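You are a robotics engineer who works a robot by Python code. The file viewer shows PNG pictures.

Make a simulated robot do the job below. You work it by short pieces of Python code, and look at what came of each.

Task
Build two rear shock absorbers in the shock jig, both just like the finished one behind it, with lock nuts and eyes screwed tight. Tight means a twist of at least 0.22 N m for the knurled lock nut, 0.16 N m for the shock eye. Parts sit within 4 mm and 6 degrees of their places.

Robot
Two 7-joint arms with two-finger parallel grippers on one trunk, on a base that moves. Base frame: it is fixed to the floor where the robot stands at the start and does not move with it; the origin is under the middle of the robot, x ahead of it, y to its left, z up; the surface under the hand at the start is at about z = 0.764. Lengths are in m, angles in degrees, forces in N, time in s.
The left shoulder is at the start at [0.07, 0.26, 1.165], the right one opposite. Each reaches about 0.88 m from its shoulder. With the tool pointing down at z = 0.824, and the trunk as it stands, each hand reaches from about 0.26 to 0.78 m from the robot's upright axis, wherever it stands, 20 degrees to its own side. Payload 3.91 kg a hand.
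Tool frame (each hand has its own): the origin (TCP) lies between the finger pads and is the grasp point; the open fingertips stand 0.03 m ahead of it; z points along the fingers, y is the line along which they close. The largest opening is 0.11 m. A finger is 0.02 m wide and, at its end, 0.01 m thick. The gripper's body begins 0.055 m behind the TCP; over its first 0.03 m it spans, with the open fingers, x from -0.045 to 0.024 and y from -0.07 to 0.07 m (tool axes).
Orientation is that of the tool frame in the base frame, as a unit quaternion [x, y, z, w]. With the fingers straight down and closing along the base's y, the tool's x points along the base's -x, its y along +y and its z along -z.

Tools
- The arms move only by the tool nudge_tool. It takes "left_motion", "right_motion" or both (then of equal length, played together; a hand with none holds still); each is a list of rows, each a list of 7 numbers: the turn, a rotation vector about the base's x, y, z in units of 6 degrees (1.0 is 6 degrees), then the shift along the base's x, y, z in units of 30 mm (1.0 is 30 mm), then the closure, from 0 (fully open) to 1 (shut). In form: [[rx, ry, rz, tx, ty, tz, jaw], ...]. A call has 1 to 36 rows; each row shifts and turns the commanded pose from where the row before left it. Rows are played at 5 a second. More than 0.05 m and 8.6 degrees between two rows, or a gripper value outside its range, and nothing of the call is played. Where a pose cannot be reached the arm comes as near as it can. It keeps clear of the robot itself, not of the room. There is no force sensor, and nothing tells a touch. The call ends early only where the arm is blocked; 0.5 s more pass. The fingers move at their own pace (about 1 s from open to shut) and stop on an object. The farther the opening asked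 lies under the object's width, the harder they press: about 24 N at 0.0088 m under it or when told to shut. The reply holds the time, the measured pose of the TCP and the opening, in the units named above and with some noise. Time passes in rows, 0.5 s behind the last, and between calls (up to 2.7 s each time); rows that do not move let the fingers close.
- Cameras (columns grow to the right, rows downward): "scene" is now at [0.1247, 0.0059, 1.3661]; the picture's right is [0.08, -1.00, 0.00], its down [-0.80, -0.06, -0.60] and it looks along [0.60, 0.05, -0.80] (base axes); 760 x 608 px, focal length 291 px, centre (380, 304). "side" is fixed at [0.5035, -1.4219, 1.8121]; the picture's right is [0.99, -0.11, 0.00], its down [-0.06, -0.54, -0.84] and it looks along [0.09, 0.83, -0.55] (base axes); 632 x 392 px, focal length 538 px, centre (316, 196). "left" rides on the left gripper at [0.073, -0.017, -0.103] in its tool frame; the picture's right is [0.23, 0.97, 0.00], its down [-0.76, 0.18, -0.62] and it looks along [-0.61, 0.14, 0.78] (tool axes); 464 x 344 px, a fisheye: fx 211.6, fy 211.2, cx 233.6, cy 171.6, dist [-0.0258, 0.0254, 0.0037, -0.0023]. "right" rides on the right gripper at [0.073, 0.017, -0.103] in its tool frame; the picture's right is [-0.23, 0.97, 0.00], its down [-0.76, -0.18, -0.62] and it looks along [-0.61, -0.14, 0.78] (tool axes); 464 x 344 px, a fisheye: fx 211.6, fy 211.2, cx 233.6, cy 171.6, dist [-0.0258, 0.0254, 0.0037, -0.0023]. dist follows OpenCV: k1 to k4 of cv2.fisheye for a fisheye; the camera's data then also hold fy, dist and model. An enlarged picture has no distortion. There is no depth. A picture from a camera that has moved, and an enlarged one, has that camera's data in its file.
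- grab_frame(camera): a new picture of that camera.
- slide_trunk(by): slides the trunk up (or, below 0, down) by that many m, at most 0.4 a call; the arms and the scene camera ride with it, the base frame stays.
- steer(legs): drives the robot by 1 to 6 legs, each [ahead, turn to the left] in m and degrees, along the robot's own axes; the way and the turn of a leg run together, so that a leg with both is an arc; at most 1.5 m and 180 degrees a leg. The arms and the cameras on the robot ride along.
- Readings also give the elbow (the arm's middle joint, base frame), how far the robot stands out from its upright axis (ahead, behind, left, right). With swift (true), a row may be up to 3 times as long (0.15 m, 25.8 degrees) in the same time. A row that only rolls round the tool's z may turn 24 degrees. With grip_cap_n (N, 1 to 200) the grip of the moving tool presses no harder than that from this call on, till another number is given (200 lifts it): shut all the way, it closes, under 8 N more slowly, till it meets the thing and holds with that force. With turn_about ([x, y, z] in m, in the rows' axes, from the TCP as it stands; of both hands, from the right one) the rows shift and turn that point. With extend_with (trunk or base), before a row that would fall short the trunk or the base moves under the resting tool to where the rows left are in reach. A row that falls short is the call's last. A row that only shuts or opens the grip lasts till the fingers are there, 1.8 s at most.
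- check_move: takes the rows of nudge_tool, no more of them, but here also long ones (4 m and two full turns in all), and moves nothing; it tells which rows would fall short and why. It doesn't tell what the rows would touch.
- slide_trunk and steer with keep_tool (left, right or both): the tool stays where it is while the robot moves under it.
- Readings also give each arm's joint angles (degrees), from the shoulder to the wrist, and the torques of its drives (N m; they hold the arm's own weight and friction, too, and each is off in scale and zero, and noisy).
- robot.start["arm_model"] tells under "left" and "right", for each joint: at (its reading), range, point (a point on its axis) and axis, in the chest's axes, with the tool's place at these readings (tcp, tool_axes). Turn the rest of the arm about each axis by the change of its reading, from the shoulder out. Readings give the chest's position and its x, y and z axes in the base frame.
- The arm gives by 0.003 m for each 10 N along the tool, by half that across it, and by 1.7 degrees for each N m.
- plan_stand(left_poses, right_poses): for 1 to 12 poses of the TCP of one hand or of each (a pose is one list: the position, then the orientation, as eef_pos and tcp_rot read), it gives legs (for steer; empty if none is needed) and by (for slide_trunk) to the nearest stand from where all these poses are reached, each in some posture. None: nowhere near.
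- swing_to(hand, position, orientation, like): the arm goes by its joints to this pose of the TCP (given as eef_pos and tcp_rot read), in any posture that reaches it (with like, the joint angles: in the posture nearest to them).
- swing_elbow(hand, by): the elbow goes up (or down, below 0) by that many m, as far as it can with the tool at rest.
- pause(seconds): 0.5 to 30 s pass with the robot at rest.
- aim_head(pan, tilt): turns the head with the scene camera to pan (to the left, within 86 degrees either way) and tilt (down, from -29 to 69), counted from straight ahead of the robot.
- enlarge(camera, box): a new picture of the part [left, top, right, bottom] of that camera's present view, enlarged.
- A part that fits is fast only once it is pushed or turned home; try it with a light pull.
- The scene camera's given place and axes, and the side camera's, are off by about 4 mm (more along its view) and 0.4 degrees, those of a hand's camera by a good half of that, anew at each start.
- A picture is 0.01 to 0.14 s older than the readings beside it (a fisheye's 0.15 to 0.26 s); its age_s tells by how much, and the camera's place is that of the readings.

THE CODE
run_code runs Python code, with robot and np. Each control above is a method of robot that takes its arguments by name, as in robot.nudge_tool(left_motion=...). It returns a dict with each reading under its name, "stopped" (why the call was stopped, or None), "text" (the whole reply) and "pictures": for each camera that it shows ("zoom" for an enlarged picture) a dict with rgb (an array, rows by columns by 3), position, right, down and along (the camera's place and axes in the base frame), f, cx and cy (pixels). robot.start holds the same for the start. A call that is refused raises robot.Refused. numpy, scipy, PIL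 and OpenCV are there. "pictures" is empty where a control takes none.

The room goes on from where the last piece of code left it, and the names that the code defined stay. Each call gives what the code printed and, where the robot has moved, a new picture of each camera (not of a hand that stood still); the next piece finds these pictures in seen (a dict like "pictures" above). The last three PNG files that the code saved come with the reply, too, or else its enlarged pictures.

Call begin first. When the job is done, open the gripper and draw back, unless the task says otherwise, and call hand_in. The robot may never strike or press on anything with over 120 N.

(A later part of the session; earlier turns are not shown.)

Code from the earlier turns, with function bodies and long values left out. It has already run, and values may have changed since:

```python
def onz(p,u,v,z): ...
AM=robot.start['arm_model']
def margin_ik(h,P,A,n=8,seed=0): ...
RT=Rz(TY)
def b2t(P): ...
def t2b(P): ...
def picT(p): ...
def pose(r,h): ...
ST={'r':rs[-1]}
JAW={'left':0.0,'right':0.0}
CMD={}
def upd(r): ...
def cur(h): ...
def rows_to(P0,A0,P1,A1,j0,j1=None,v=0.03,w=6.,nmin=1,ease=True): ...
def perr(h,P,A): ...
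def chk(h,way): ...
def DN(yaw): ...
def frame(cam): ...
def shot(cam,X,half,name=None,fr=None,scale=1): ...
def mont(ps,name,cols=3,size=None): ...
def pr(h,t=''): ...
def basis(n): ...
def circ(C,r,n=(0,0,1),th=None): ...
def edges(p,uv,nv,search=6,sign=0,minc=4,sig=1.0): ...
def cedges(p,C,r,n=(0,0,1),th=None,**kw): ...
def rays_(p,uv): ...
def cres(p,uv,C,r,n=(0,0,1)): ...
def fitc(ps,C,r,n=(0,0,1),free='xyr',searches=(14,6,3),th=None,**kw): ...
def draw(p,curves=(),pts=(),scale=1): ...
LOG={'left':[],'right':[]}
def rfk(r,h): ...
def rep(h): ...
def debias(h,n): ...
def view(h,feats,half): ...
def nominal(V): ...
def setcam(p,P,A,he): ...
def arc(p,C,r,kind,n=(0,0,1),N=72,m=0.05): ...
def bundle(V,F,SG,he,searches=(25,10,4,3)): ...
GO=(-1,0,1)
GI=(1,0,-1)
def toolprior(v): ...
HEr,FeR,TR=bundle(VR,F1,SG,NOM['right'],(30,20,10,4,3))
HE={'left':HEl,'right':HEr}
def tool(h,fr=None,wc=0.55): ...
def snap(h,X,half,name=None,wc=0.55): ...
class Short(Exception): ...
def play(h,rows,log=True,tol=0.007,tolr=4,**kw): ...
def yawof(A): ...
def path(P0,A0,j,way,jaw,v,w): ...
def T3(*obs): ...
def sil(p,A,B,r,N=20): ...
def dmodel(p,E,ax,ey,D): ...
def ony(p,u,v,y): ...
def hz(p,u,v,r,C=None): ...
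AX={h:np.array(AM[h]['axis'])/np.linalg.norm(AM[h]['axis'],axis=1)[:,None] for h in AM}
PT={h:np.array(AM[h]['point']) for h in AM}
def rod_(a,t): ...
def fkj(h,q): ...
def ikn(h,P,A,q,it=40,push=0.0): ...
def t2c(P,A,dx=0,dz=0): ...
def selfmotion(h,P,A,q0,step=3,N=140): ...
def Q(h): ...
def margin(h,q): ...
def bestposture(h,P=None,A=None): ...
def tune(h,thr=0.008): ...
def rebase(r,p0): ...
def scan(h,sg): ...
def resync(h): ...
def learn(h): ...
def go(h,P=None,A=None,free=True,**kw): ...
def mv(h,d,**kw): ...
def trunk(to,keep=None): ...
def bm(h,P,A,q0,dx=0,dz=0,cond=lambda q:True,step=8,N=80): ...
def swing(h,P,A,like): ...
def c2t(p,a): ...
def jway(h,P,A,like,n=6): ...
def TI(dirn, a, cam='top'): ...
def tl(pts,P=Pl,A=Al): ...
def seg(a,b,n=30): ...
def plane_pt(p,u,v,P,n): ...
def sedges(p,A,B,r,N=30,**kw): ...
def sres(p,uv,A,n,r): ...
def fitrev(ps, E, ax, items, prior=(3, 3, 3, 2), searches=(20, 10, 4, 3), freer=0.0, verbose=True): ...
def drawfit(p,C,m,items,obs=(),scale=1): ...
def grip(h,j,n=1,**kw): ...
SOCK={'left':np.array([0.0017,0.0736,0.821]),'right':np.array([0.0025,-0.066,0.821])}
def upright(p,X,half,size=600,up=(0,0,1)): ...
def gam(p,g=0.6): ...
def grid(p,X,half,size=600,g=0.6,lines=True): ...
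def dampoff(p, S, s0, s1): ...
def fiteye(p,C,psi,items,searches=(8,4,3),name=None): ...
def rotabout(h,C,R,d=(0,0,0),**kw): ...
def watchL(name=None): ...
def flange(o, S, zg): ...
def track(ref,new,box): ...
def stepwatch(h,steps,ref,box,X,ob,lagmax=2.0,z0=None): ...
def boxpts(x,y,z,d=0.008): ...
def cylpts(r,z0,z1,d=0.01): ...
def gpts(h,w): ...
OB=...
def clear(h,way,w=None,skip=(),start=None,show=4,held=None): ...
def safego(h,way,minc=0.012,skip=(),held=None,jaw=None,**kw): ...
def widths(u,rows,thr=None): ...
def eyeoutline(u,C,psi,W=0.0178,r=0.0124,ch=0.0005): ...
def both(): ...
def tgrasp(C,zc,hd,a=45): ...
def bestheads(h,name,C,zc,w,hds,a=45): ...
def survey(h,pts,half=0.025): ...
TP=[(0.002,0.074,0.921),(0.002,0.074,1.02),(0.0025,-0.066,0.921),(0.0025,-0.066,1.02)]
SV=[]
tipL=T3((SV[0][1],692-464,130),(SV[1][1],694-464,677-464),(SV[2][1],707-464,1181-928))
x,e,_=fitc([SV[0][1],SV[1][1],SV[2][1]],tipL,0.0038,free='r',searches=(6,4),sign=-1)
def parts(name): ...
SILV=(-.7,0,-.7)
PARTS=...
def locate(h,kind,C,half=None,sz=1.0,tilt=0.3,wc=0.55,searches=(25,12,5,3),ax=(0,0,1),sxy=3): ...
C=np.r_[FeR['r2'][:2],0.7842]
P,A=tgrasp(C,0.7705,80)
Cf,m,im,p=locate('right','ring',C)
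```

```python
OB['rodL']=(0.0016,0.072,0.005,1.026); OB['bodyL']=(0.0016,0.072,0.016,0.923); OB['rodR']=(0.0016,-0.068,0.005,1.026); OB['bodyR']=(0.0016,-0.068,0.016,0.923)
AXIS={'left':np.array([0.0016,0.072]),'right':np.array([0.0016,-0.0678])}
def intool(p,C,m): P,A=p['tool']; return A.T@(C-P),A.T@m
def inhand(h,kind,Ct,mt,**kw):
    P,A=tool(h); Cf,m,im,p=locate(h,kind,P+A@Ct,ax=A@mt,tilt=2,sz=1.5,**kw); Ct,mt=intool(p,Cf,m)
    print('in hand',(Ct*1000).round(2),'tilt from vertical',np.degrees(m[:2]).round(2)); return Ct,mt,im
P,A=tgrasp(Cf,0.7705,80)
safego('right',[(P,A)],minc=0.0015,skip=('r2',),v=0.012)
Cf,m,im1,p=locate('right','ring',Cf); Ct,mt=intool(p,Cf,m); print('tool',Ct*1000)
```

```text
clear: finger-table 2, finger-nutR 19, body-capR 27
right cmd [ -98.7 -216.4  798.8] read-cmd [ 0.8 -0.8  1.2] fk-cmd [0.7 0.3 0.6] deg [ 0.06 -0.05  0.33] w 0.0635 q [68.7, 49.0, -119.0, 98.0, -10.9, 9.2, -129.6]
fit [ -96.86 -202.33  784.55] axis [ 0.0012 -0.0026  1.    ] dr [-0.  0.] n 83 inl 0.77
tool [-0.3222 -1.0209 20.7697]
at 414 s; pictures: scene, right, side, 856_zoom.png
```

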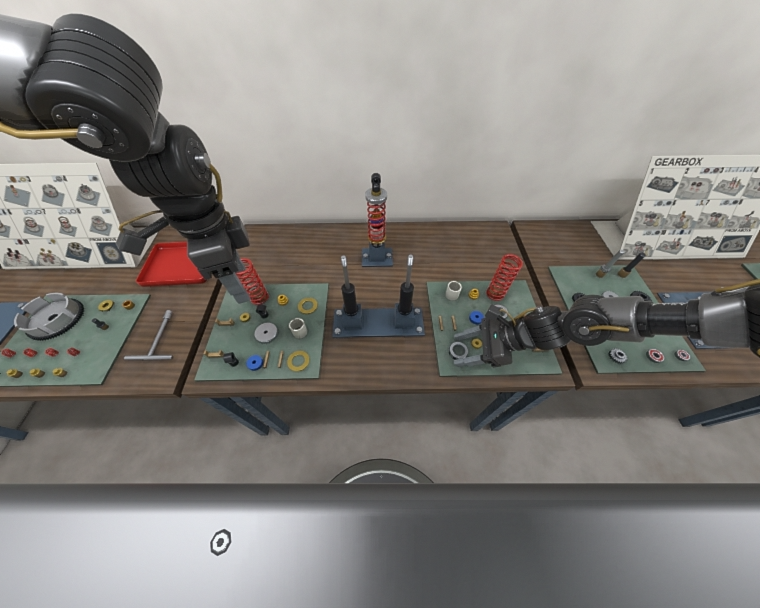

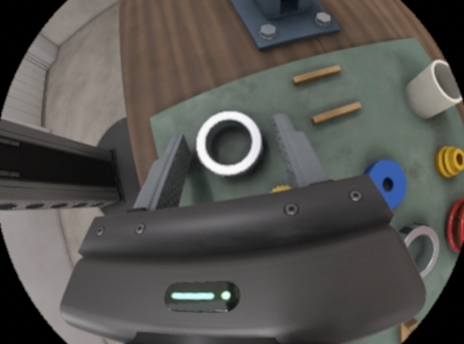

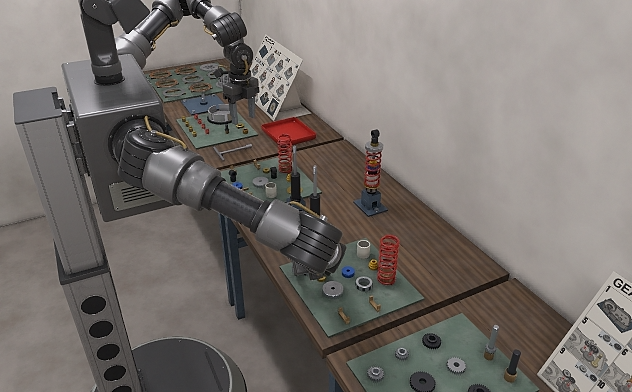

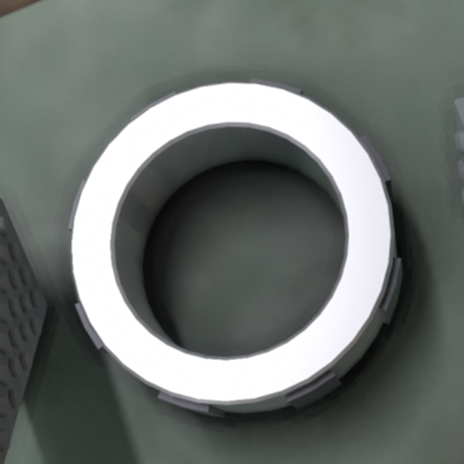

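```python
def closeon(h,wd,**kw):
    grip(h,1-(wd+0.005)/0.11); return grip(h,1.0,2,**kw)
P,A=CMD['right']; mv('right',A@[0,-0.8,0],quiet=True)
closeon('right',0.047)
mv('right',(0,0,25),v=0.01); del OB['r2']
Ct,mt,im=inhand('right','ring',Ct*[1,0,1],mt); mont([im],'z1.png')
```

```text
right width 0.0523
right width 0.0444
right cmd [ -99.4 -216.4  824. ] read-cmd [-1.1 -1.5  0.2] fk-cmd [-1.3 -1.   0.1] deg [ 0.16 -0.09 -0.54] w 0.0444 q [71.9, 50.7, -120.1, 102.1, -11.6, 7.6, -127.7]
fit [ -97.25 -202.98  808.7 ] axis [ 0.0095 -0.0176  0.9998] dr [-0.  0.] n 75 inl 0.75
in hand [-0.83  0.08 20.99] tilt from vertical [ 0.54 -1.01]
at 417 s; pictures: scene, right, side, z1.png
```

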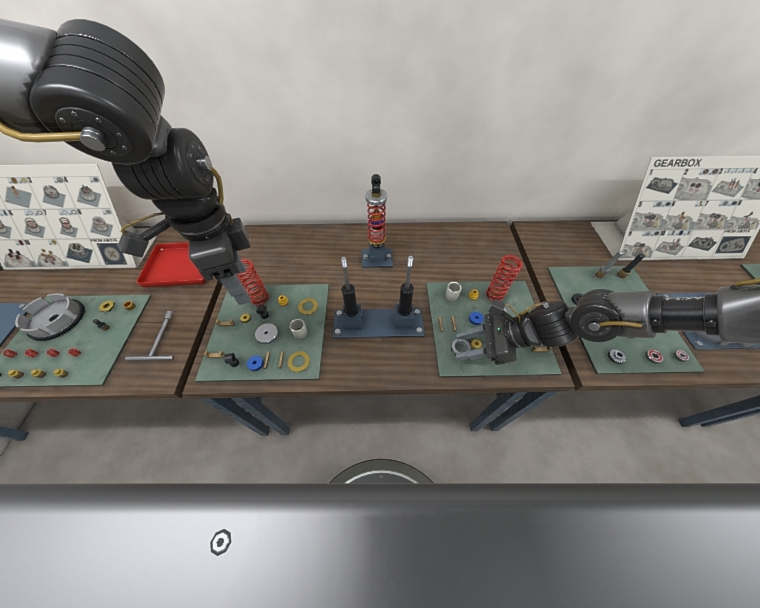

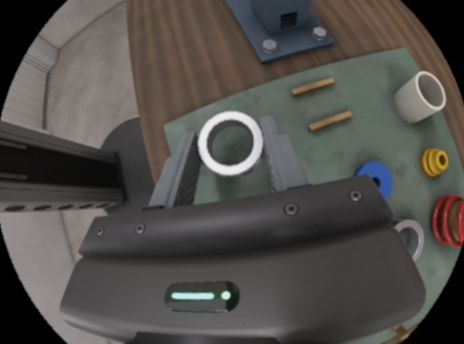

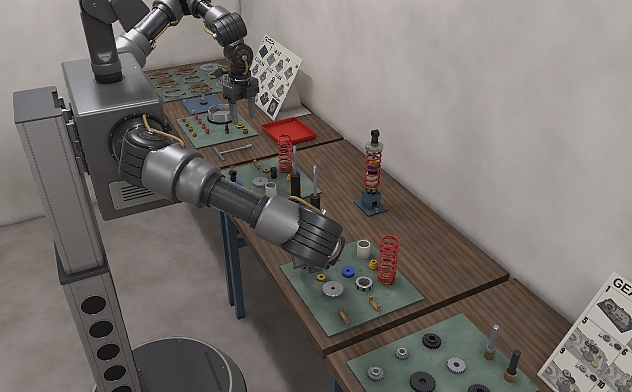

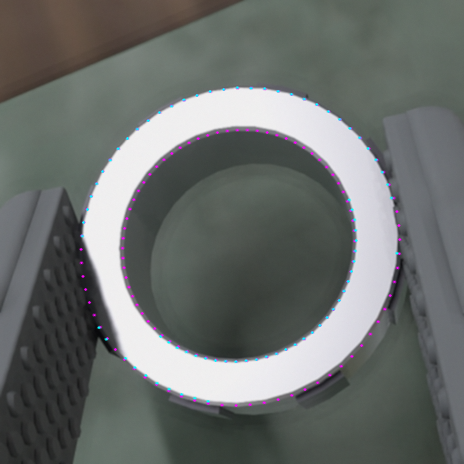

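```python
PARTS['ring']=[('circ',0,.0227,'far',SILV),('circ',0,.01655,'near',1),('circ',-.0155,.01655,'far',0)]
def heldpts(Ct,mt,r,hgt):
    a,b,n=basis(mt); return cylpts(r,-hgt,0,max(hgt/4,0.002))@np.array([a,b,n])+Ct
def over(Ct,A,xy,ztop): return np.array([xy[0],xy[1],ztop])-A@Ct
H=heldpts(Ct,mt,.0235,.016); A38=TI(38,45)
safego('left',[((-0.02,0.24,1.0),TI(-90,20,'low')),((-0.01,0.23,0.93),TI(-90,45,'low'))],jaw=0.0)
safego('right',[((-0.10,-0.22,1.0),None),((-0.06,-0.13,1.09),TI(55,45)),(over(Ct,A38,AXIS['left'],1.06),A38)],held=H)
safego('right',[(over(Ct,A38,AXIS['left'],0.948),A38)],v=0.015)
Ct,mt,im=inhand('right','ring',Ct,mt)
p=snap('right',np.r_[AXIS['left'],0.935],0.032)
XO=np.r_[AXIS['left'],0.925]; o=snap('left',XO,0.04)
mont([im,draw(p,[circ(np.r_[AXIS['left'],0.923],.0152),circ(np.r_[AXIS['left'],0.923],.0049)]),grid(o,XO,0.035,464)],'z1.png')
```

```text
clear: body-springL 62, finger-springL 75, cam-springL 88
left cmd [-10. 230. 930.] read-cmd [ 0.   0.8 -0.3] fk-cmd [-0.4 -0.3  1.1] deg [ 0.34  0.18 -0.21] w 0.1098 q [86.0, 49.0, -113.5, 92.7, -30.3, 27.2, 51.5]
clear: held-rodL 20, held-nutR 24, held-table 24
right cmd [  -9.7   63.3 1075.4] read-cmd [-0.5  0.6  0.6] fk-cmd [-0.6 -0.   0.8] deg [-0.18  0.02 -0.32] w 0.0444 q [104.4, 5.3, -107.2, 109.7, -49.8, -32.0, -29.6]
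clear: finger-bodyL 14, finger-rodL 17, body-rodL 31
right cmd [ -9.7  63.3 963.4] read-cmd [-1.4  0.5 -1.2] fk-cmd [-1.5  1.5 -0.5] deg [-0.24  0.12 -0.2 ] w 0.0444 q [91.9, 4.6, -114.7, 104.2, -37.5, -41.0, -42.0]
fit [  1.04  72.42 947.03] axis [0.0072 0.0069 1.    ] dr [ 0.  0. -0.] n 108 inl 0.72
in hand [-0.83 -0.02 21.38] tilt from vertical [0.41 0.4 ]
at 427 s; pictures: scene, right, left, side, z1.png
```

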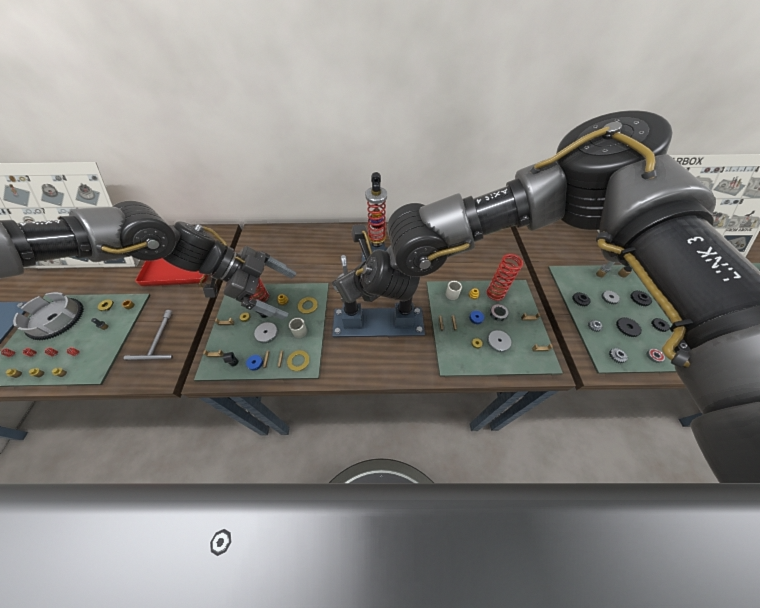

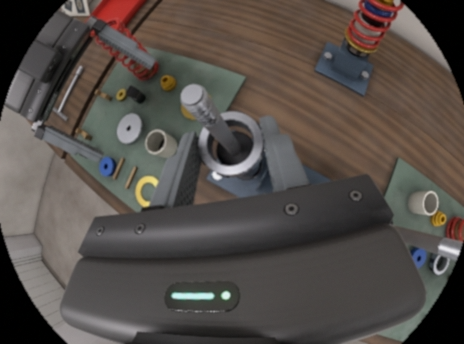

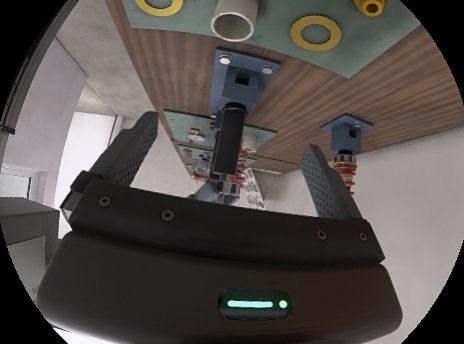

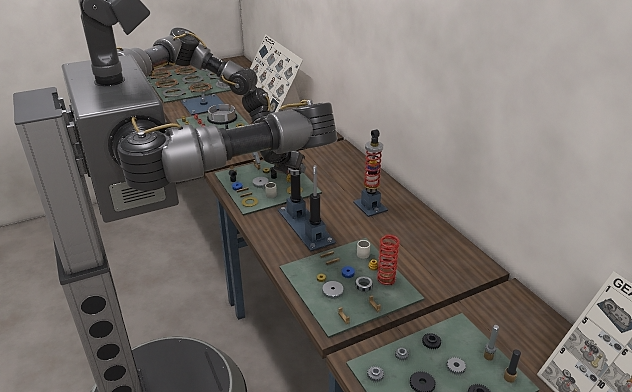

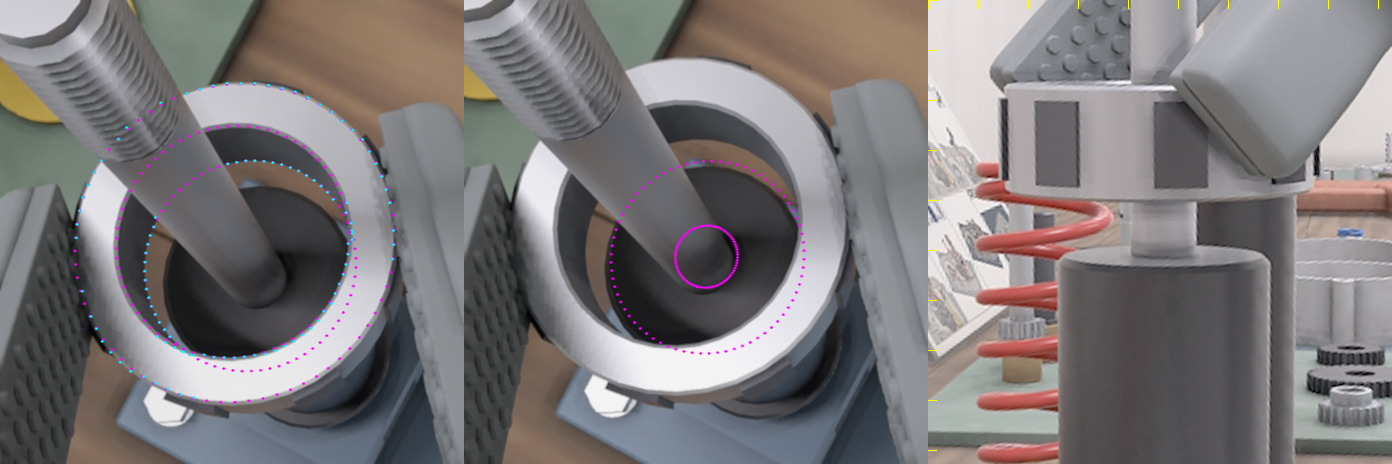

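```python
def findbody(p,xy,z,hole=None,r=.0156,searches=(16,8,4,3),sign=1):
    C=np.r_[xy,z]
    def th(p,x):
        t=arc(p,x[:3],x[3],'far',N=120,m=0.02); X=circ(x[:3],x[3],th=t); o=p['position']; d=X-o; ok=np.ones(len(t),bool)
        w=np.cross(d,[0,0,1]); w/=np.linalg.norm(w,axis=1)[:,None]; ok&=abs(w@(x[:3]-o))>0.0062
        if hole:
            Ch,m,ri,hg=hole
            for s in (0,-hg):
                c=Ch+m*s; Y=o+d*(((c-o)@m)/(d@m))[:,None]; ok&=np.linalg.norm(Y-c,axis=1)<ri-0.0008
        return t[ok]
    x,e,E=fitc(p,C,r,free='xy',searches=searches,th=th,sign=sign); print('body',(x[:3]*1000).round(2),'res',round(e,3),'n',len(E[0])); return x[:3],E
def findtip(p,xy,z,searches=(25,12,6,4)):
    x,e,E=fitc(p,np.r_[xy,z],.0037,free='xy',searches=searches,sign=-1); print('tip',(x[:3]*1000).round(2),'res',round(e,3),'n',len(E[0])); return x[:3],E
def alignbody(h,kind,side,Ct,mt,ri,hg,zb=0.9225):
    P,A=tool(h); Cf,m,im,p=locate(h,kind,P+A@Ct,ax=A@mt,tilt=1,sz=0.7,sxy=1,searches=(8,4,3)); Ct,mt=intool(p,Cf,m)
    B,E=findbody(p,AXIS[side],zb,(Cf,m,ri,hg)); bot=Cf-m*hg; d=(B-bot)*1000
    print('in hand',(Ct*1000).round(2),'tilt',np.degrees(m[:2]).round(2),'move by',d.round(2))
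    return Ct,mt,d,draw(p,[circ(B,.0156),circ(bot,ri,m)],E)
Ct,mt,d,im=alignbody('right','ring','left',Ct,mt,.01655,.016)
mv('right',(d[0],d[1],-5),v=0.004)
Ct,mt,d,im2=alignbody('right','ring','left',Ct,mt,.01655,.016)
o=snap('left',XO,0.04); mont([im,im2,grid(o,XO,0.035,464)],'z1.png')
```

```text
fit [  1.09  72.55 946.81] axis [0.0083 0.0083 0.9999] dr [ 0.  0. -0.] n 93 inl 0.87
body [  0.41  72.19 922.5 ] res 0.092 n 45
in hand [-0.89 -0.09 21.62] tilt [0.48 0.48] move by [-0.55 -0.23 -8.31]
right cmd [-10.4  63.1 958.3] read-cmd [ 0.   0.5 -0.3] fk-cmd [-1.1  1.6 -0.5] deg [-0.16  0.05 -0.34] w 0.0444 q [91.3, 4.6, -115.0, 103.9, -36.9, -41.3, -42.7]
fit [  1.12  72.35 942.12] axis [0.0068 0.0081 0.9999] dr [ 0.  0. -0.] n 96 inl 0.84
body [  1.06  72.59 922.5 ] res 0.071 n 48
in hand [-0.94 -0.1  21.67] tilt [0.39 0.46] move by [ 0.05  0.37 -3.62]
at 428 s; pictures: scene, right, side, z1.png
```

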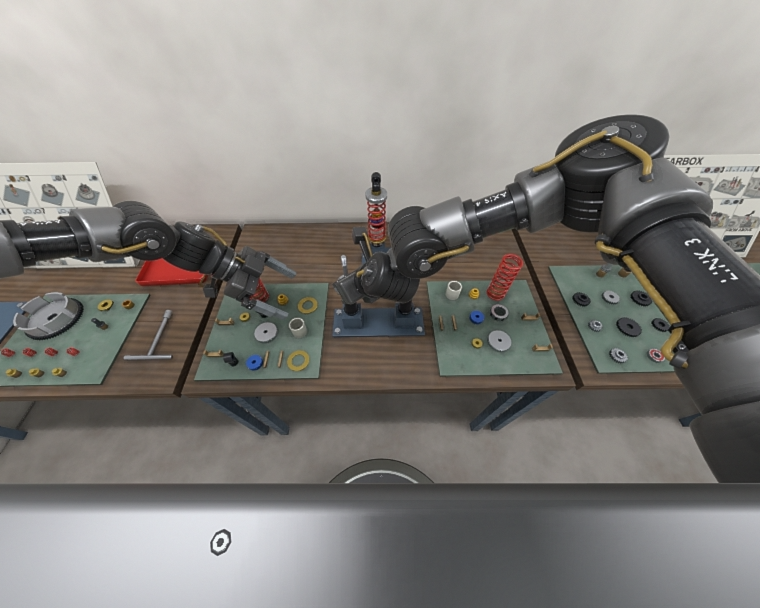

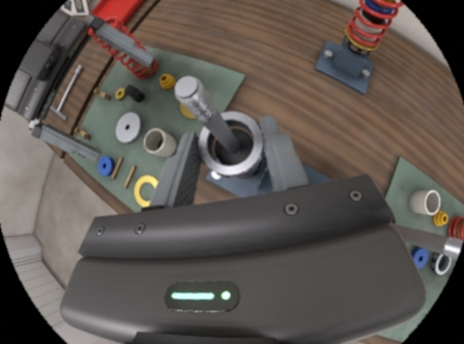

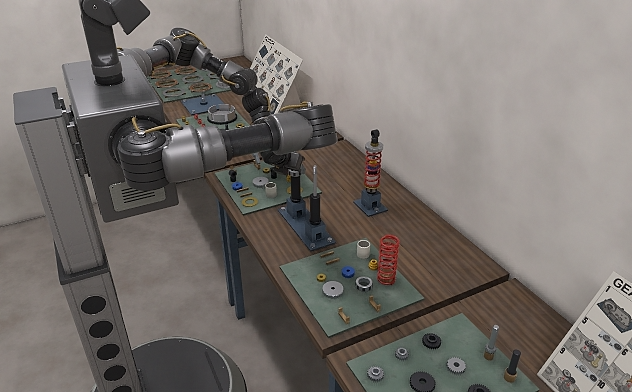

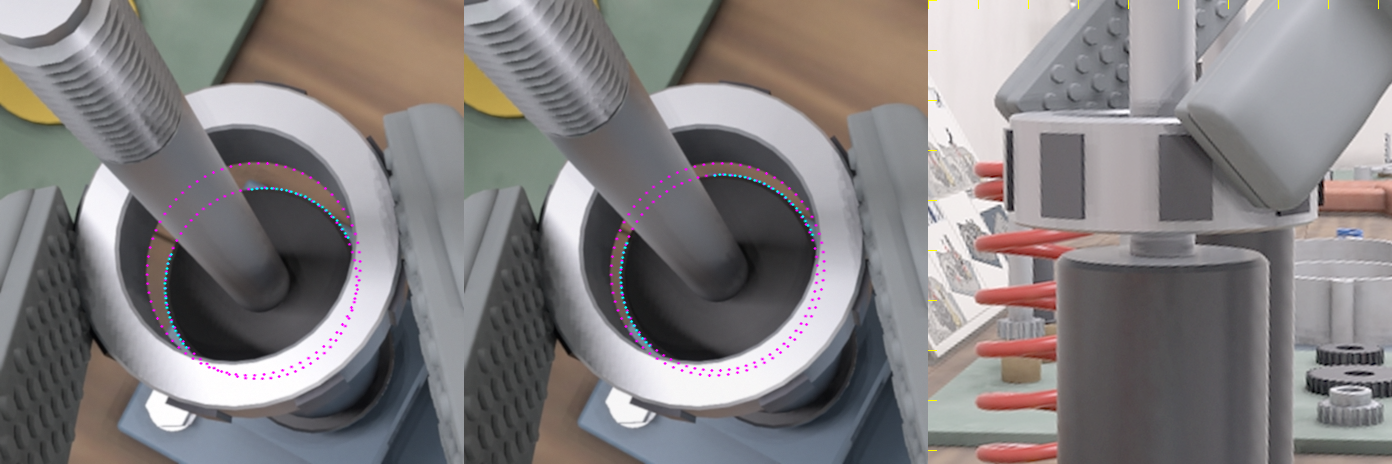

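```python
def gfeat(h,q):
    R=np.eye(3);t=np.zeros(3);Rs=[];ps=[];axs=[]
    for i in range(7):
        a=AX[h][i];p=PT[h][i]; ps.append(R@p+t); axs.append(R@a); Ri=rod_(a,np.radians(q[i]-AM[h]['at'][i])); t=t+R@(p-Ri@p); R=R@Ri; Rs.append(R)
    z=np.array([0,0,1.]); F=np.zeros((7,21))
    for i in range(7):
        for j in range(i,7): F[i,3*j:3*j+3]=np.cross(z,axs[i])@Rs[j]
    return F
GM={}
def fitgrav(h):
    L=[l for l in LOG[h] if not l.get('contact')]; Fs=np.array([gfeat(h,l['r'][h+'_joint angles']) for l in L]); T=np.array([l['r'][h+'_joint torques'] for l in L]); W=[];S=[]
    for i in range(7):
        X=np.c_[Fs[:,i],np.ones(len(L))]; w=np.ones(len(L))
        for it in range(8):
            th=np.linalg.solve((X*w[:,None]).T@X+1e-3*np.eye(22),(X*w[:,None]).T@T[:,i]); r=T[:,i]-X@th; s=1.48*np.median(abs(r)); w=1/(1+(r/(2*s))**2)
        W.append(th); S.append(s)
    GM[h]=(np.array(W),np.array(S)); print(h,len(L),np.round(S,3))
fitgrav('left'); fitgrav('right')
def tres(h,r=None):
    r=r or ST['r']; q=r[h+'_joint angles']; W,S=GM[h]; return np.array(r[h+'_joint torques'])-(np.c_[gfeat(h,q),np.ones(7)]*W).sum(1)
def force(h,t0=0,at=(0,0,0.02),r=None):
    r=r or ST['r']; q=np.array(r[h+'_joint angles']); p,a,J,ps=fkj(h,q); pc=p+a@at; Jv=np.cross(J[3:].T,pc-ps); S=GM[h][1]
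    d=-(tres(h,r)-t0); X=Jv/S[:,None]; F=np.linalg.solve(X.T@X+np.eye(3)/15**2,X.T@(d/S))
    return RT.T@np.array(r['chest axes']).T@F
for l in LOG['right'][-32:]: print((l['cmd'][0]*1000).round(0),force('right',r=l['r']).round(1))
```

```text
left 76 [0.362 0.443 0.351 0.236 0.096 0.102 0.025]
right 66 [0.449 0.366 0.302 0.388 0.088 0.139 0.06 ]
[-10. -66. 931.] [ 0.3 -0.  -0.9]
[-10. -68. 920.] [-1.6 -1.2 -0.2]
[-10. -68. 910.] [-0.1 -0.  -0.1]
[-10. -69. 907.] [ 0.6  0.6 -0.4]
[-10. -69. 904.] [ 1.5 -0.  -1.1]
[-10. -69. 901.] [-1.  -0.4 -0.6]
[-10. -69. 898.] [-1.3 -0.9  0.4]
[-10. -69. 895.] [ 0.6  0.4 -0.5]
[-10. -69. 892.] [-2.9 -1.4  0.7]
[-10. -69. 889.] [ 0.8  1.3 -0.8]
[-10. -69. 886.] [-2.8 -0.4  0.2]
[-10. -69. 883.] [ 1.2  0.  -0.8]
[-10. -69. 880.] [ 1.9  0.4 -0.9]
[-10. -69. 877.] [ 0.7  0.8 -1.6]
[-10. -69. 874.] [ 0.1  0.8 -0.3]
[-10. -69. 872.] [-1.9 -1.1  0.5]
[-10. -69. 871.] [ 0.4 -0.5  6. ]
[-10. -69. 869.] [ 1.2 -0.5  8.4]
[-10. -69. 871.] [-0.4 -2.2  5.8]
[-60. -69. 971.] [-0.8 -1.   3.5]
[ -70. -220. 1180.] [ 0.3 -0.2  0.7]
[ -70. -250. 1080.] [-0.3 -0.2 -0.2]
[ -40. -130. 1060.] [ 1.2  1.3 -0.9]
[ -70. -130. 1050.] [ 1.2  0.5 -0.8]
[ -20.   20. 1080.] [ 0.5 -0.9  1.8]
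[ -99. -216.  834.] [ 0.1 -1.1  0.7]
[ -99. -216.  799.] [-0.6 -0.7  1.5]
[ -99. -216.  799.] [-0.   0.8 -0.7]
[ -99. -216.  824.] [-0.1 -0.2 -0.8]
[ -10.   63. 1075.] [0.8 0.5 0. ]
[-10.  63. 963.] [ 2.   1.  -1.6]
[-10.  63. 958.] [-1.  -1.5  1.8]
at 428 s; pictures: none, as the robot has not moved
```

```python
def lower(h,steps,fmax=5.,at=(0,0,0.02),v=0.004,dirn=(0,0,-1),t0=0):
    out=[]
    for s in steps:
        d=np.array(s,float) if np.ndim(s) else np.array(dirn)*s
        mv(h,d,v=v,quiet=True,settle=1); F=force(h,t0,at); out.append(F); fz=-F@np.array(dirn)
        if np.linalg.norm(F)>4: LOG[h][-1]['contact']=True
        print('z %.1f F %s dz_fk %.1f'%(CMD[h][0][2]*1000,F.round(1),(rfk(ST['r'],h)[0][2]-CMD[h][0][2])*1000))
        if fz>fmax or np.linalg.norm(F)>fmax+6: return True
    return False
mv('right',(0.05,0.3,0),quiet=True)
hit=lower('right',[2.5,2,2,3,5,10]); print(hit)
o1=snap('left',XO,0.04)
if not hit: hit=lower('right',[15,15,15,15],v=0.006); print(hit)
XO2=np.r_[AXIS['left'],0.845]; o2=snap('left',XO2,0.04); mont([grid(o1,XO,0.035,464),grid(o2,XO2,0.035,464)],'z1.png')
```

```text
z 955.8 F [-1.2 -1.8  1.5] dz_fk -0.7
z 953.8 F [ 0.6 -1.   0.8] dz_fk -0.2
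z 951.8 F [ 0.4 -0.7  0.7] dz_fk 1.0
z 948.8 F [ 0.6 -0.5 -0.1] dz_fk 0.6
z 943.8 F [ 2.   0.9 -1.9] dz_fk 0.5
z 933.8 F [ 2.   0.5 -1.4] dz_fk 0.6
False
z 918.8 F [ 1.2  0.2 -1.2] dz_fk 1.0
z 903.8 F [ 0.5 -0.7 -0. ] dz_fk 1.3
z 888.8 F [ 0.9 -1.1  0.6] dz_fk 0.9
z 873.8 F [ 0.4 -0.9  0. ] dz_fk 0.1
False
at 438 s; pictures: scene, right, side, z1.png
```

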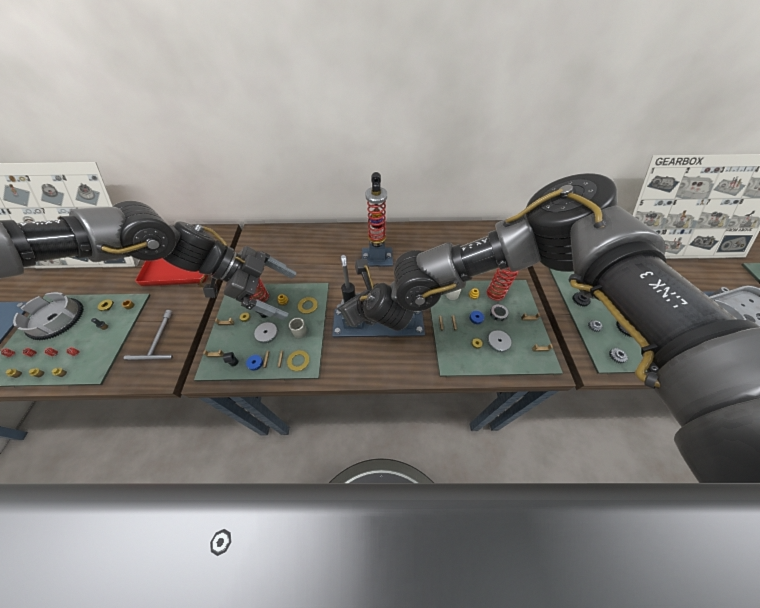

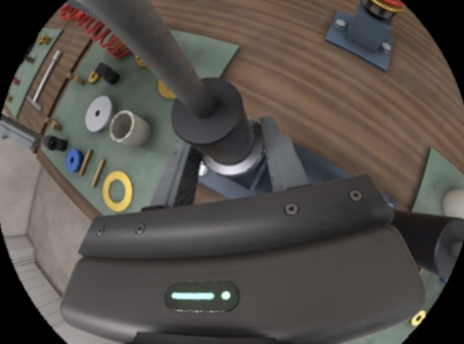

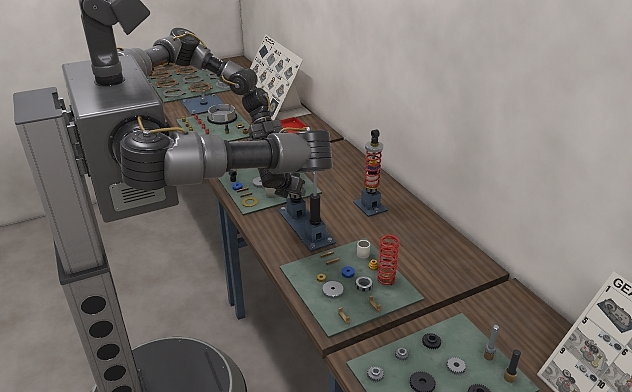

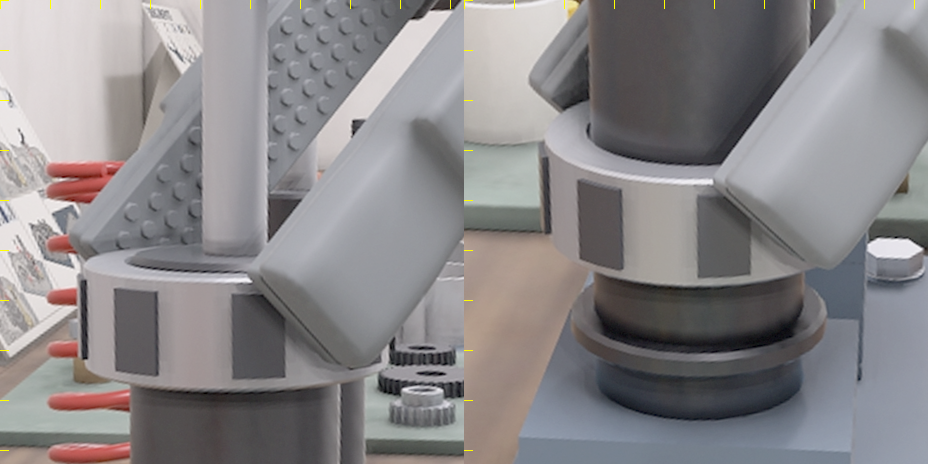

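```python
hit=lower('right',[5,2,1.5,1.5,1.5,1.5]); print(hit)
o1=snap('left',XO2,0.04)
grip('right',0.5); grip('right',0.42)
OB['ringL']=(0.0016,0.072,0.0235,0.850)
P,A=CMD['right']
safego('right',[(P+[0,0,0.025],None),(P+[0,0,0.05]-0.06*A[:,2],None),(P+[0,0,0.18]-0.06*A[:,2],None)],minc=0.005,v=0.02)
o2=snap('left',XO2,0.04); mont([grid(o1,XO2,0.035,464),grid(o2,XO2,0.035,464)],'z1.png')
```

```text
z 868.8 F [ 1.5 -0.1 -0.3] dz_fk 1.4
z 866.8 F [-1.9 -2.8  3.3] dz_fk 0.4
z 865.3 F [-1.7 -2.8  3.1] dz_fk 1.2
z 863.8 F [-0.1 -1.3  3.5] dz_fk 1.3
z 862.3 F [0.9 0.1 5.4] dz_fk 3.3
True
right width 0.0555
right width 0.0635
clear: finger-ringL 8, finger-sockL 13, finger-bodyL 15
right cmd [ -43.8   37.3 1084.7] read-cmd [0.6 2.2 1.7] fk-cmd [0.3 1.9 1.9] deg [ 0.18 -0.05 -0.2 ] w 0.0635 q [108.4, 7.5, -107.1, 119.7, -53.4, -34.0, -21.1]
at 446 s; pictures: scene, right, side, z1.png
```

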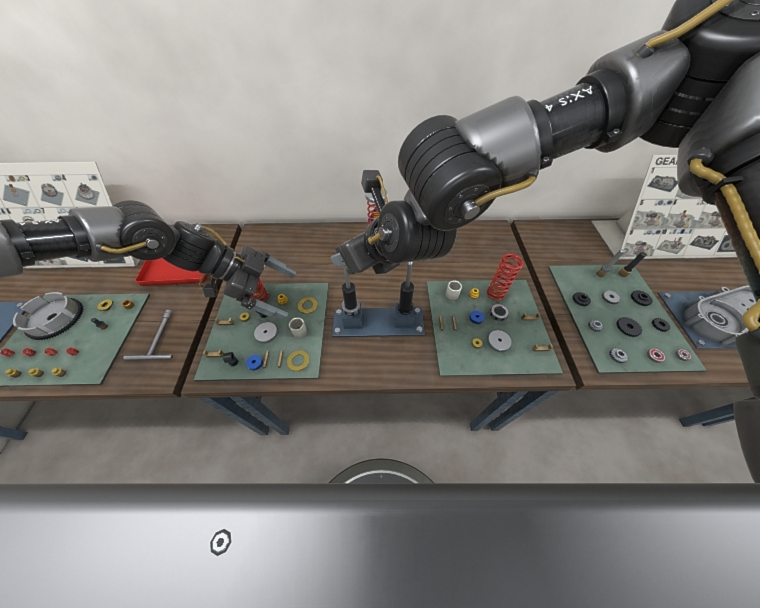

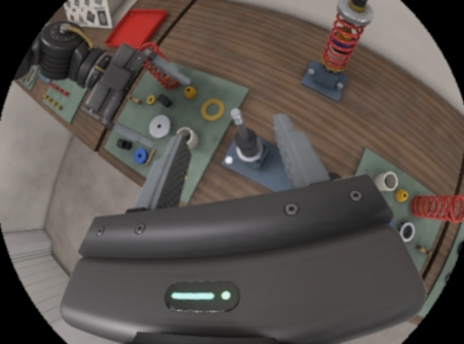

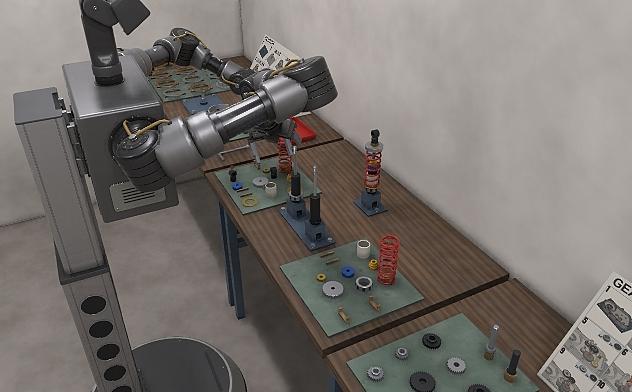

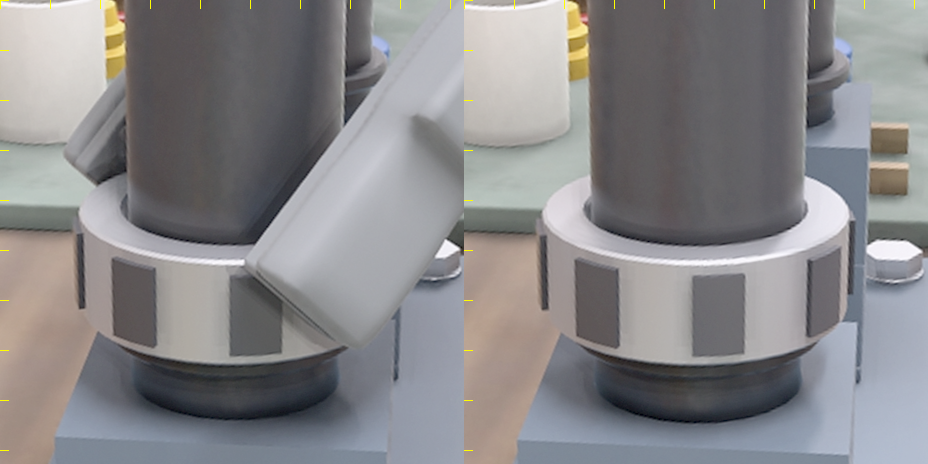

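```python
C=np.r_[FeR['r1'][:2],0.7842]
P,A=tgrasp(C,0.7705,50)
safego('right',[((-0.06,-0.12,1.09),TI(55,45)),((-0.03,-0.30,1.02),TI(50,45)),(P+[0,0,0.16],A)],jaw=0.47)
fr=setcam(frame('right'),*tool('right'),HE['right'])
ps=snap('right',(0.06,-0.33,0.80),0.09)
cs=[circ((x,y,z),r) for n,(x,y,r,z) in OB.items() if n in('springR','blueR','bumpR','r1','capR','sleeveR')]+[circ((*OB['springR'][:2],0.770),0.027)]
mont([draw(ps,cs,scale=2)],'z1.png')
```

```text
clear: finger-springR 23, finger-rodR 35, finger-rodL 57
right cmd [   9.  -346.1  958.8] read-cmd [ 1.3  0.6 -0.3] fk-cmd [ 0.9 -0.7 -0. ] deg [0.08 0.34 0.12] w 0.0584 q [89.6, 64.7, -113.9, 102.4, -22.8, 6.5, -103.8]
at 450 s; pictures: scene, right, side, z1.png
```

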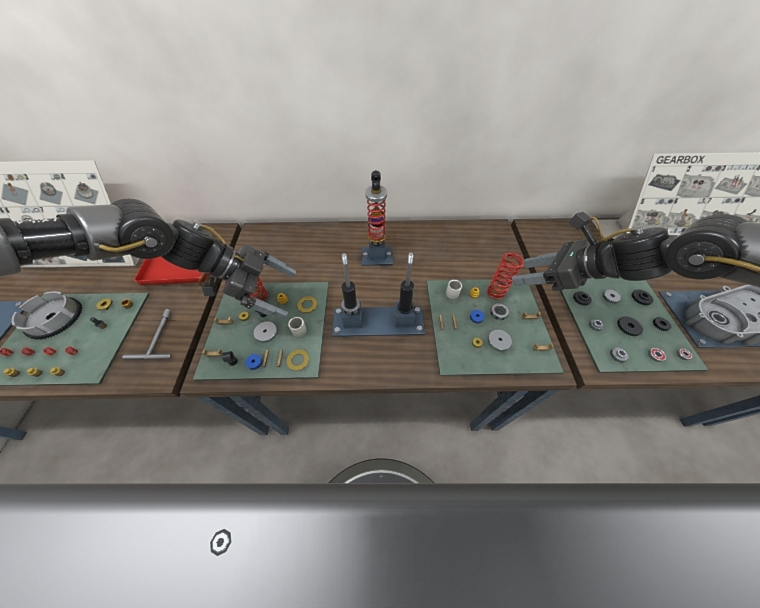

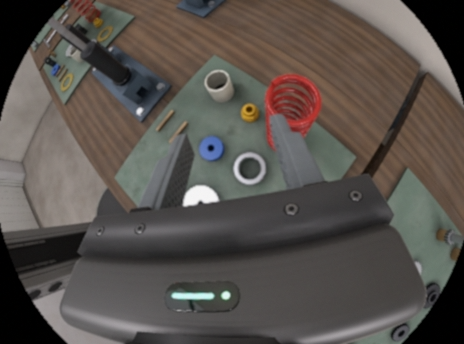

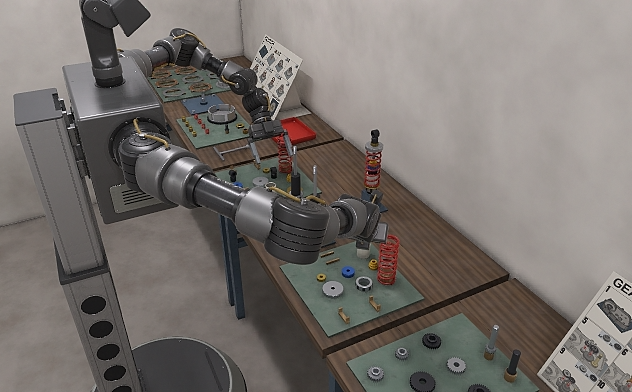

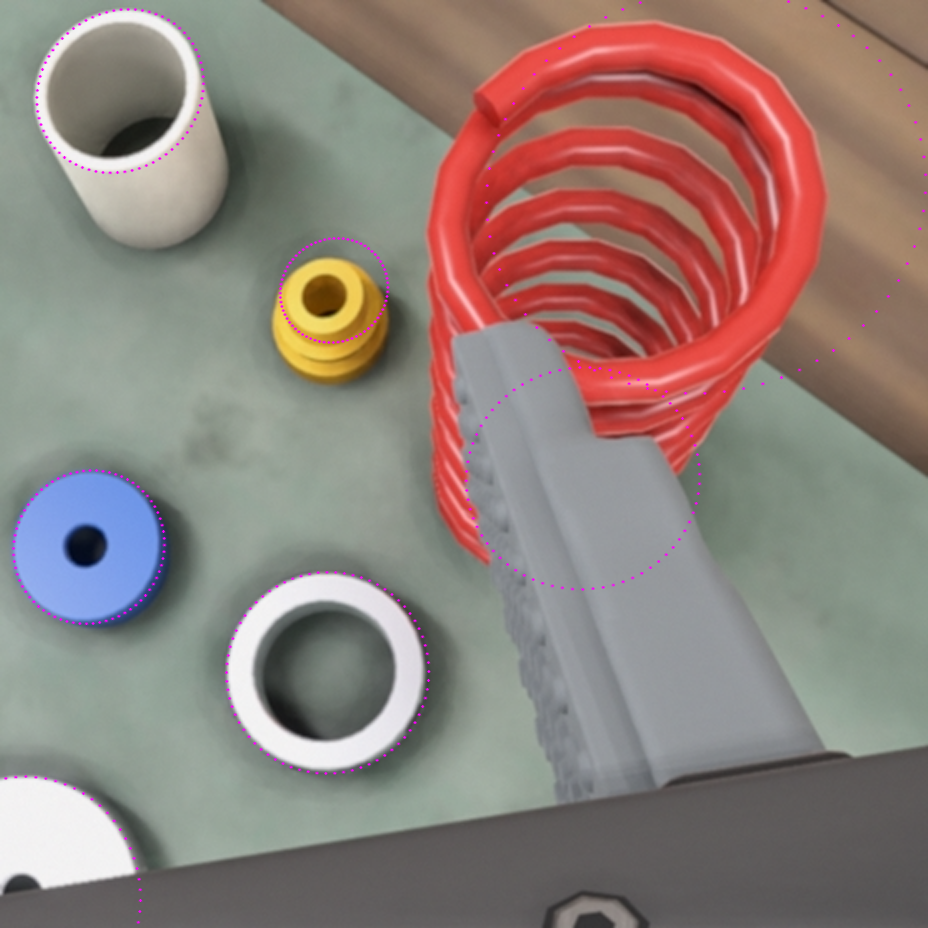

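```python
RED=(-1,.5,.5)
for z in (0.900,0.905,0.91,0.915):
    c=onz(ps,627/2,212/2,z); x,e,E=fitc(ps,c,0.026,free='xyr',searches=(10,5),sign=RED); print(z,(x*1000).round(1),e)
print(onz(ps,324/2,295/2,0.790))
ss=shot('scene',(0.085,-0.345,0.84),0.09); sd=shot('side',(0.085,-0.345,0.84),0.09)
mont([grid(ss,(0.085,-0.345,0.84),0.085),grid(sd,(0.085,-0.345,0.84),0.085)],'z1.png')
```

```text
0.9 [  91.7 -340.7  900.    27.5] 0.17620902204713745
0.905 [  89.5 -341.7  905.    26.7] 0.184172317514048
0.91 [  87.1 -342.6  910.    26. ] 0.15614275893319818
0.915 [  84.9 -343.6  915.    25.3] 0.14742819113314087
[ 0.0853 -0.2783  0.79  ]
at 450 s; pictures: z1.png
```

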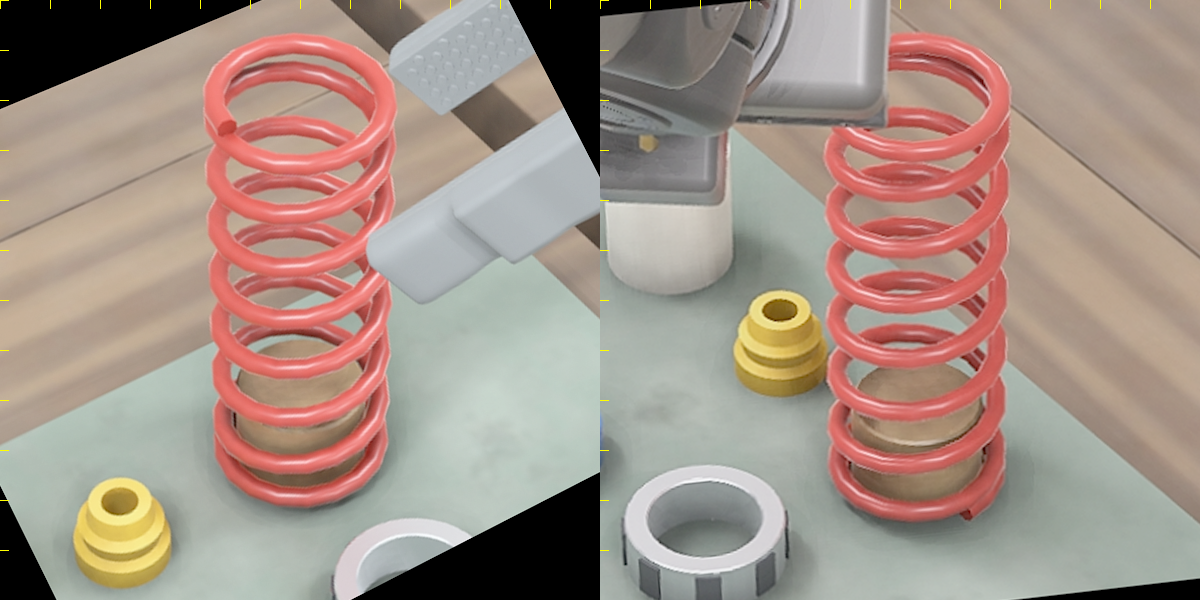

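```python
OB['springR']=(0.087,-0.343,0.0262,0.914); OB['bumpR']=(0.0853,-0.2783,0.014,0.792)
for hd in (20,25,30,35,40,45,50,60,75,90,100):
    P,A=tgrasp(C,0.7705,hd); print(hd,end=' '); clear('right',[(P,A)],w=0.055,start=(P+[0,0,0.16],A),skip=('r1','table'),show=4)
```

```text
20 clear: finger-vR1 9, finger-blueR 9, finger-springR 22, body-vR2 23
25 clear: finger-blueR 9, finger-vR1 9, finger-springR 19, finger-capR 24
30 clear: finger-blueR 8, finger-vR1 10, finger-springR 16, body-vR1 21
35 clear: finger-blueR 8, finger-vR1 11, finger-springR 13, body-vR1 16
40 clear: finger-blueR 9, finger-springR 10, finger-vR1 13, body-vR1 13
45 clear: finger-springR 7, finger-blueR 10, body-vR1 13, finger-vR1 15
50 clear: finger-springR 5, finger-blueR 12, body-vR1 13, finger-capR 17
60 clear: finger-springR 3, body-vR1 13, finger-capR 17, finger-blueR 17
75 clear: finger-springR 2, body-vR1 13, body-springR 20, finger-capR 21
90 clear: finger-springR 0, body-springR 2, body-vR1 13, cam-springR 17
100 clear: body-springR -10, finger-springR -2, cam-springR 12, body-vR1 13
at 450 s; pictures: none, as the robot has not moved
```

```python
def tpick(h,name,kind,C,hd,zc,wd,gap=0.009,a=45,minc=0.004,pre=(),skip=(),hi=0.10,lift=25,cap=None):
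    P,A=tgrasp(C,zc,hd,a); sk=(name,'table')+tuple(skip)
    safego(h,list(pre)+[(P+[0,0,hi],A),(P+[0,0,0.035],A)],jaw=None,minc=minc,skip=sk) if abs(JAW[h]-(1-(wd+gap)/0.11))<1e-6 else (grip(h,1-(wd+gap)/0.11),safego(h,list(pre)+[(P+[0,0,hi],A),(P+[0,0,0.035],A)],minc=minc,skip=sk))
    Cf,m,im0,p=locate(h,kind,C)
    if np.linalg.norm(Cf-C)>0.005: mont([im0],'z1.png'); raise Short('far from the expected place')
    P,A=tgrasp(Cf,zc,hd,a); safego(h,[(P+[0,0,0.012],A),(P,A)],minc=minc,skip=sk,v=0.01)
    Cf,m,im1,p=locate(h,kind,Cf,searches=(12,5,3)); Ct,mt=intool(p,Cf,m); Pt=p['tool'][0]
    d=(tgrasp(Cf,zc,hd,a)[0]-Pt)*1000; print('offset',d.round(2),'F',force(h).round(1))
    if np.linalg.norm(d[:2])>0.6: mv(h,(d[0],d[1],0),quiet=True); Ct=Ct-A.T@np.r_[d[:2],0]/1000
    closeon(h,wd); mv(h,(0,0,lift),v=0.008); OB.pop(name,None)
    Ct,mt,im2=inhand(h,kind,Ct*[1,0,1],mt,searches=(16,8,4,3)); mont([im0,im1,im2],'z1.png'); return Ct,mt
Ct,mt=tpick('right','r1','ring',C,37,0.7705,0.047,hi=0.16)
```

```text
right width 0.0562
clear: finger-springR 11, finger-blueR 30, finger-vR1 36
right cmd [   6.8 -343.8  833.8] read-cmd [-0.9 -0.   1.3] fk-cmd [-0.7 -0.8  1.5] deg [ 0.05 -0.03  0.02] w 0.0562 q [72.4, 58.8, -116.6, 96.8, -3.7, -7.6, -101.6]
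fit [  19.26 -334.72  782.86] axis [-0.0006  0.0035  1.    ] dr [ 0. -0. -0.] n 124 inl 0.84
clear: finger-blueR 8, finger-springR 10, finger-vR1 12
right cmd [   8.  -343.2  798.8] read-cmd [ 0.3 -1.7 -2.2] fk-cmd [ 0.  -2.1 -0.4] deg [ 0.05 -0.03  0.02] w 0.0562 q [67.5, 55.7, -116.4, 90.9, 0.2, -5.7, -102.9]
fit [  18.5  -334.39  783.47] axis [-0.0085  0.003   1.    ] dr [ 0.  0. -0.] n 125 inl 0.91
offset [-0.89  1.18  1.08] F [ 1.3  0.2 -0.4]
right width 0.0523
right width 0.0451
right cmd [   7.1 -342.2  823.6] read-cmd [-0.9 -0.5 -0.2] fk-cmd [ 1.  -0.9  1.1] deg [ 0.05 -0.02  0.02] w 0.0451 q [70.5, 57.8, -115.6, 95.1, -3.1, -7.3, -102.1]
fit [  17.48 -334.19  808.65] axis [-0.0101  0.0048  0.9999] dr [ 0.  0. -0.] n 116 inl 0.91
in hand [-0.94 -0.08 20.09] tilt from vertical [-0.58  0.28]
at 459 s; pictures: scene, right, side, z1.png
```

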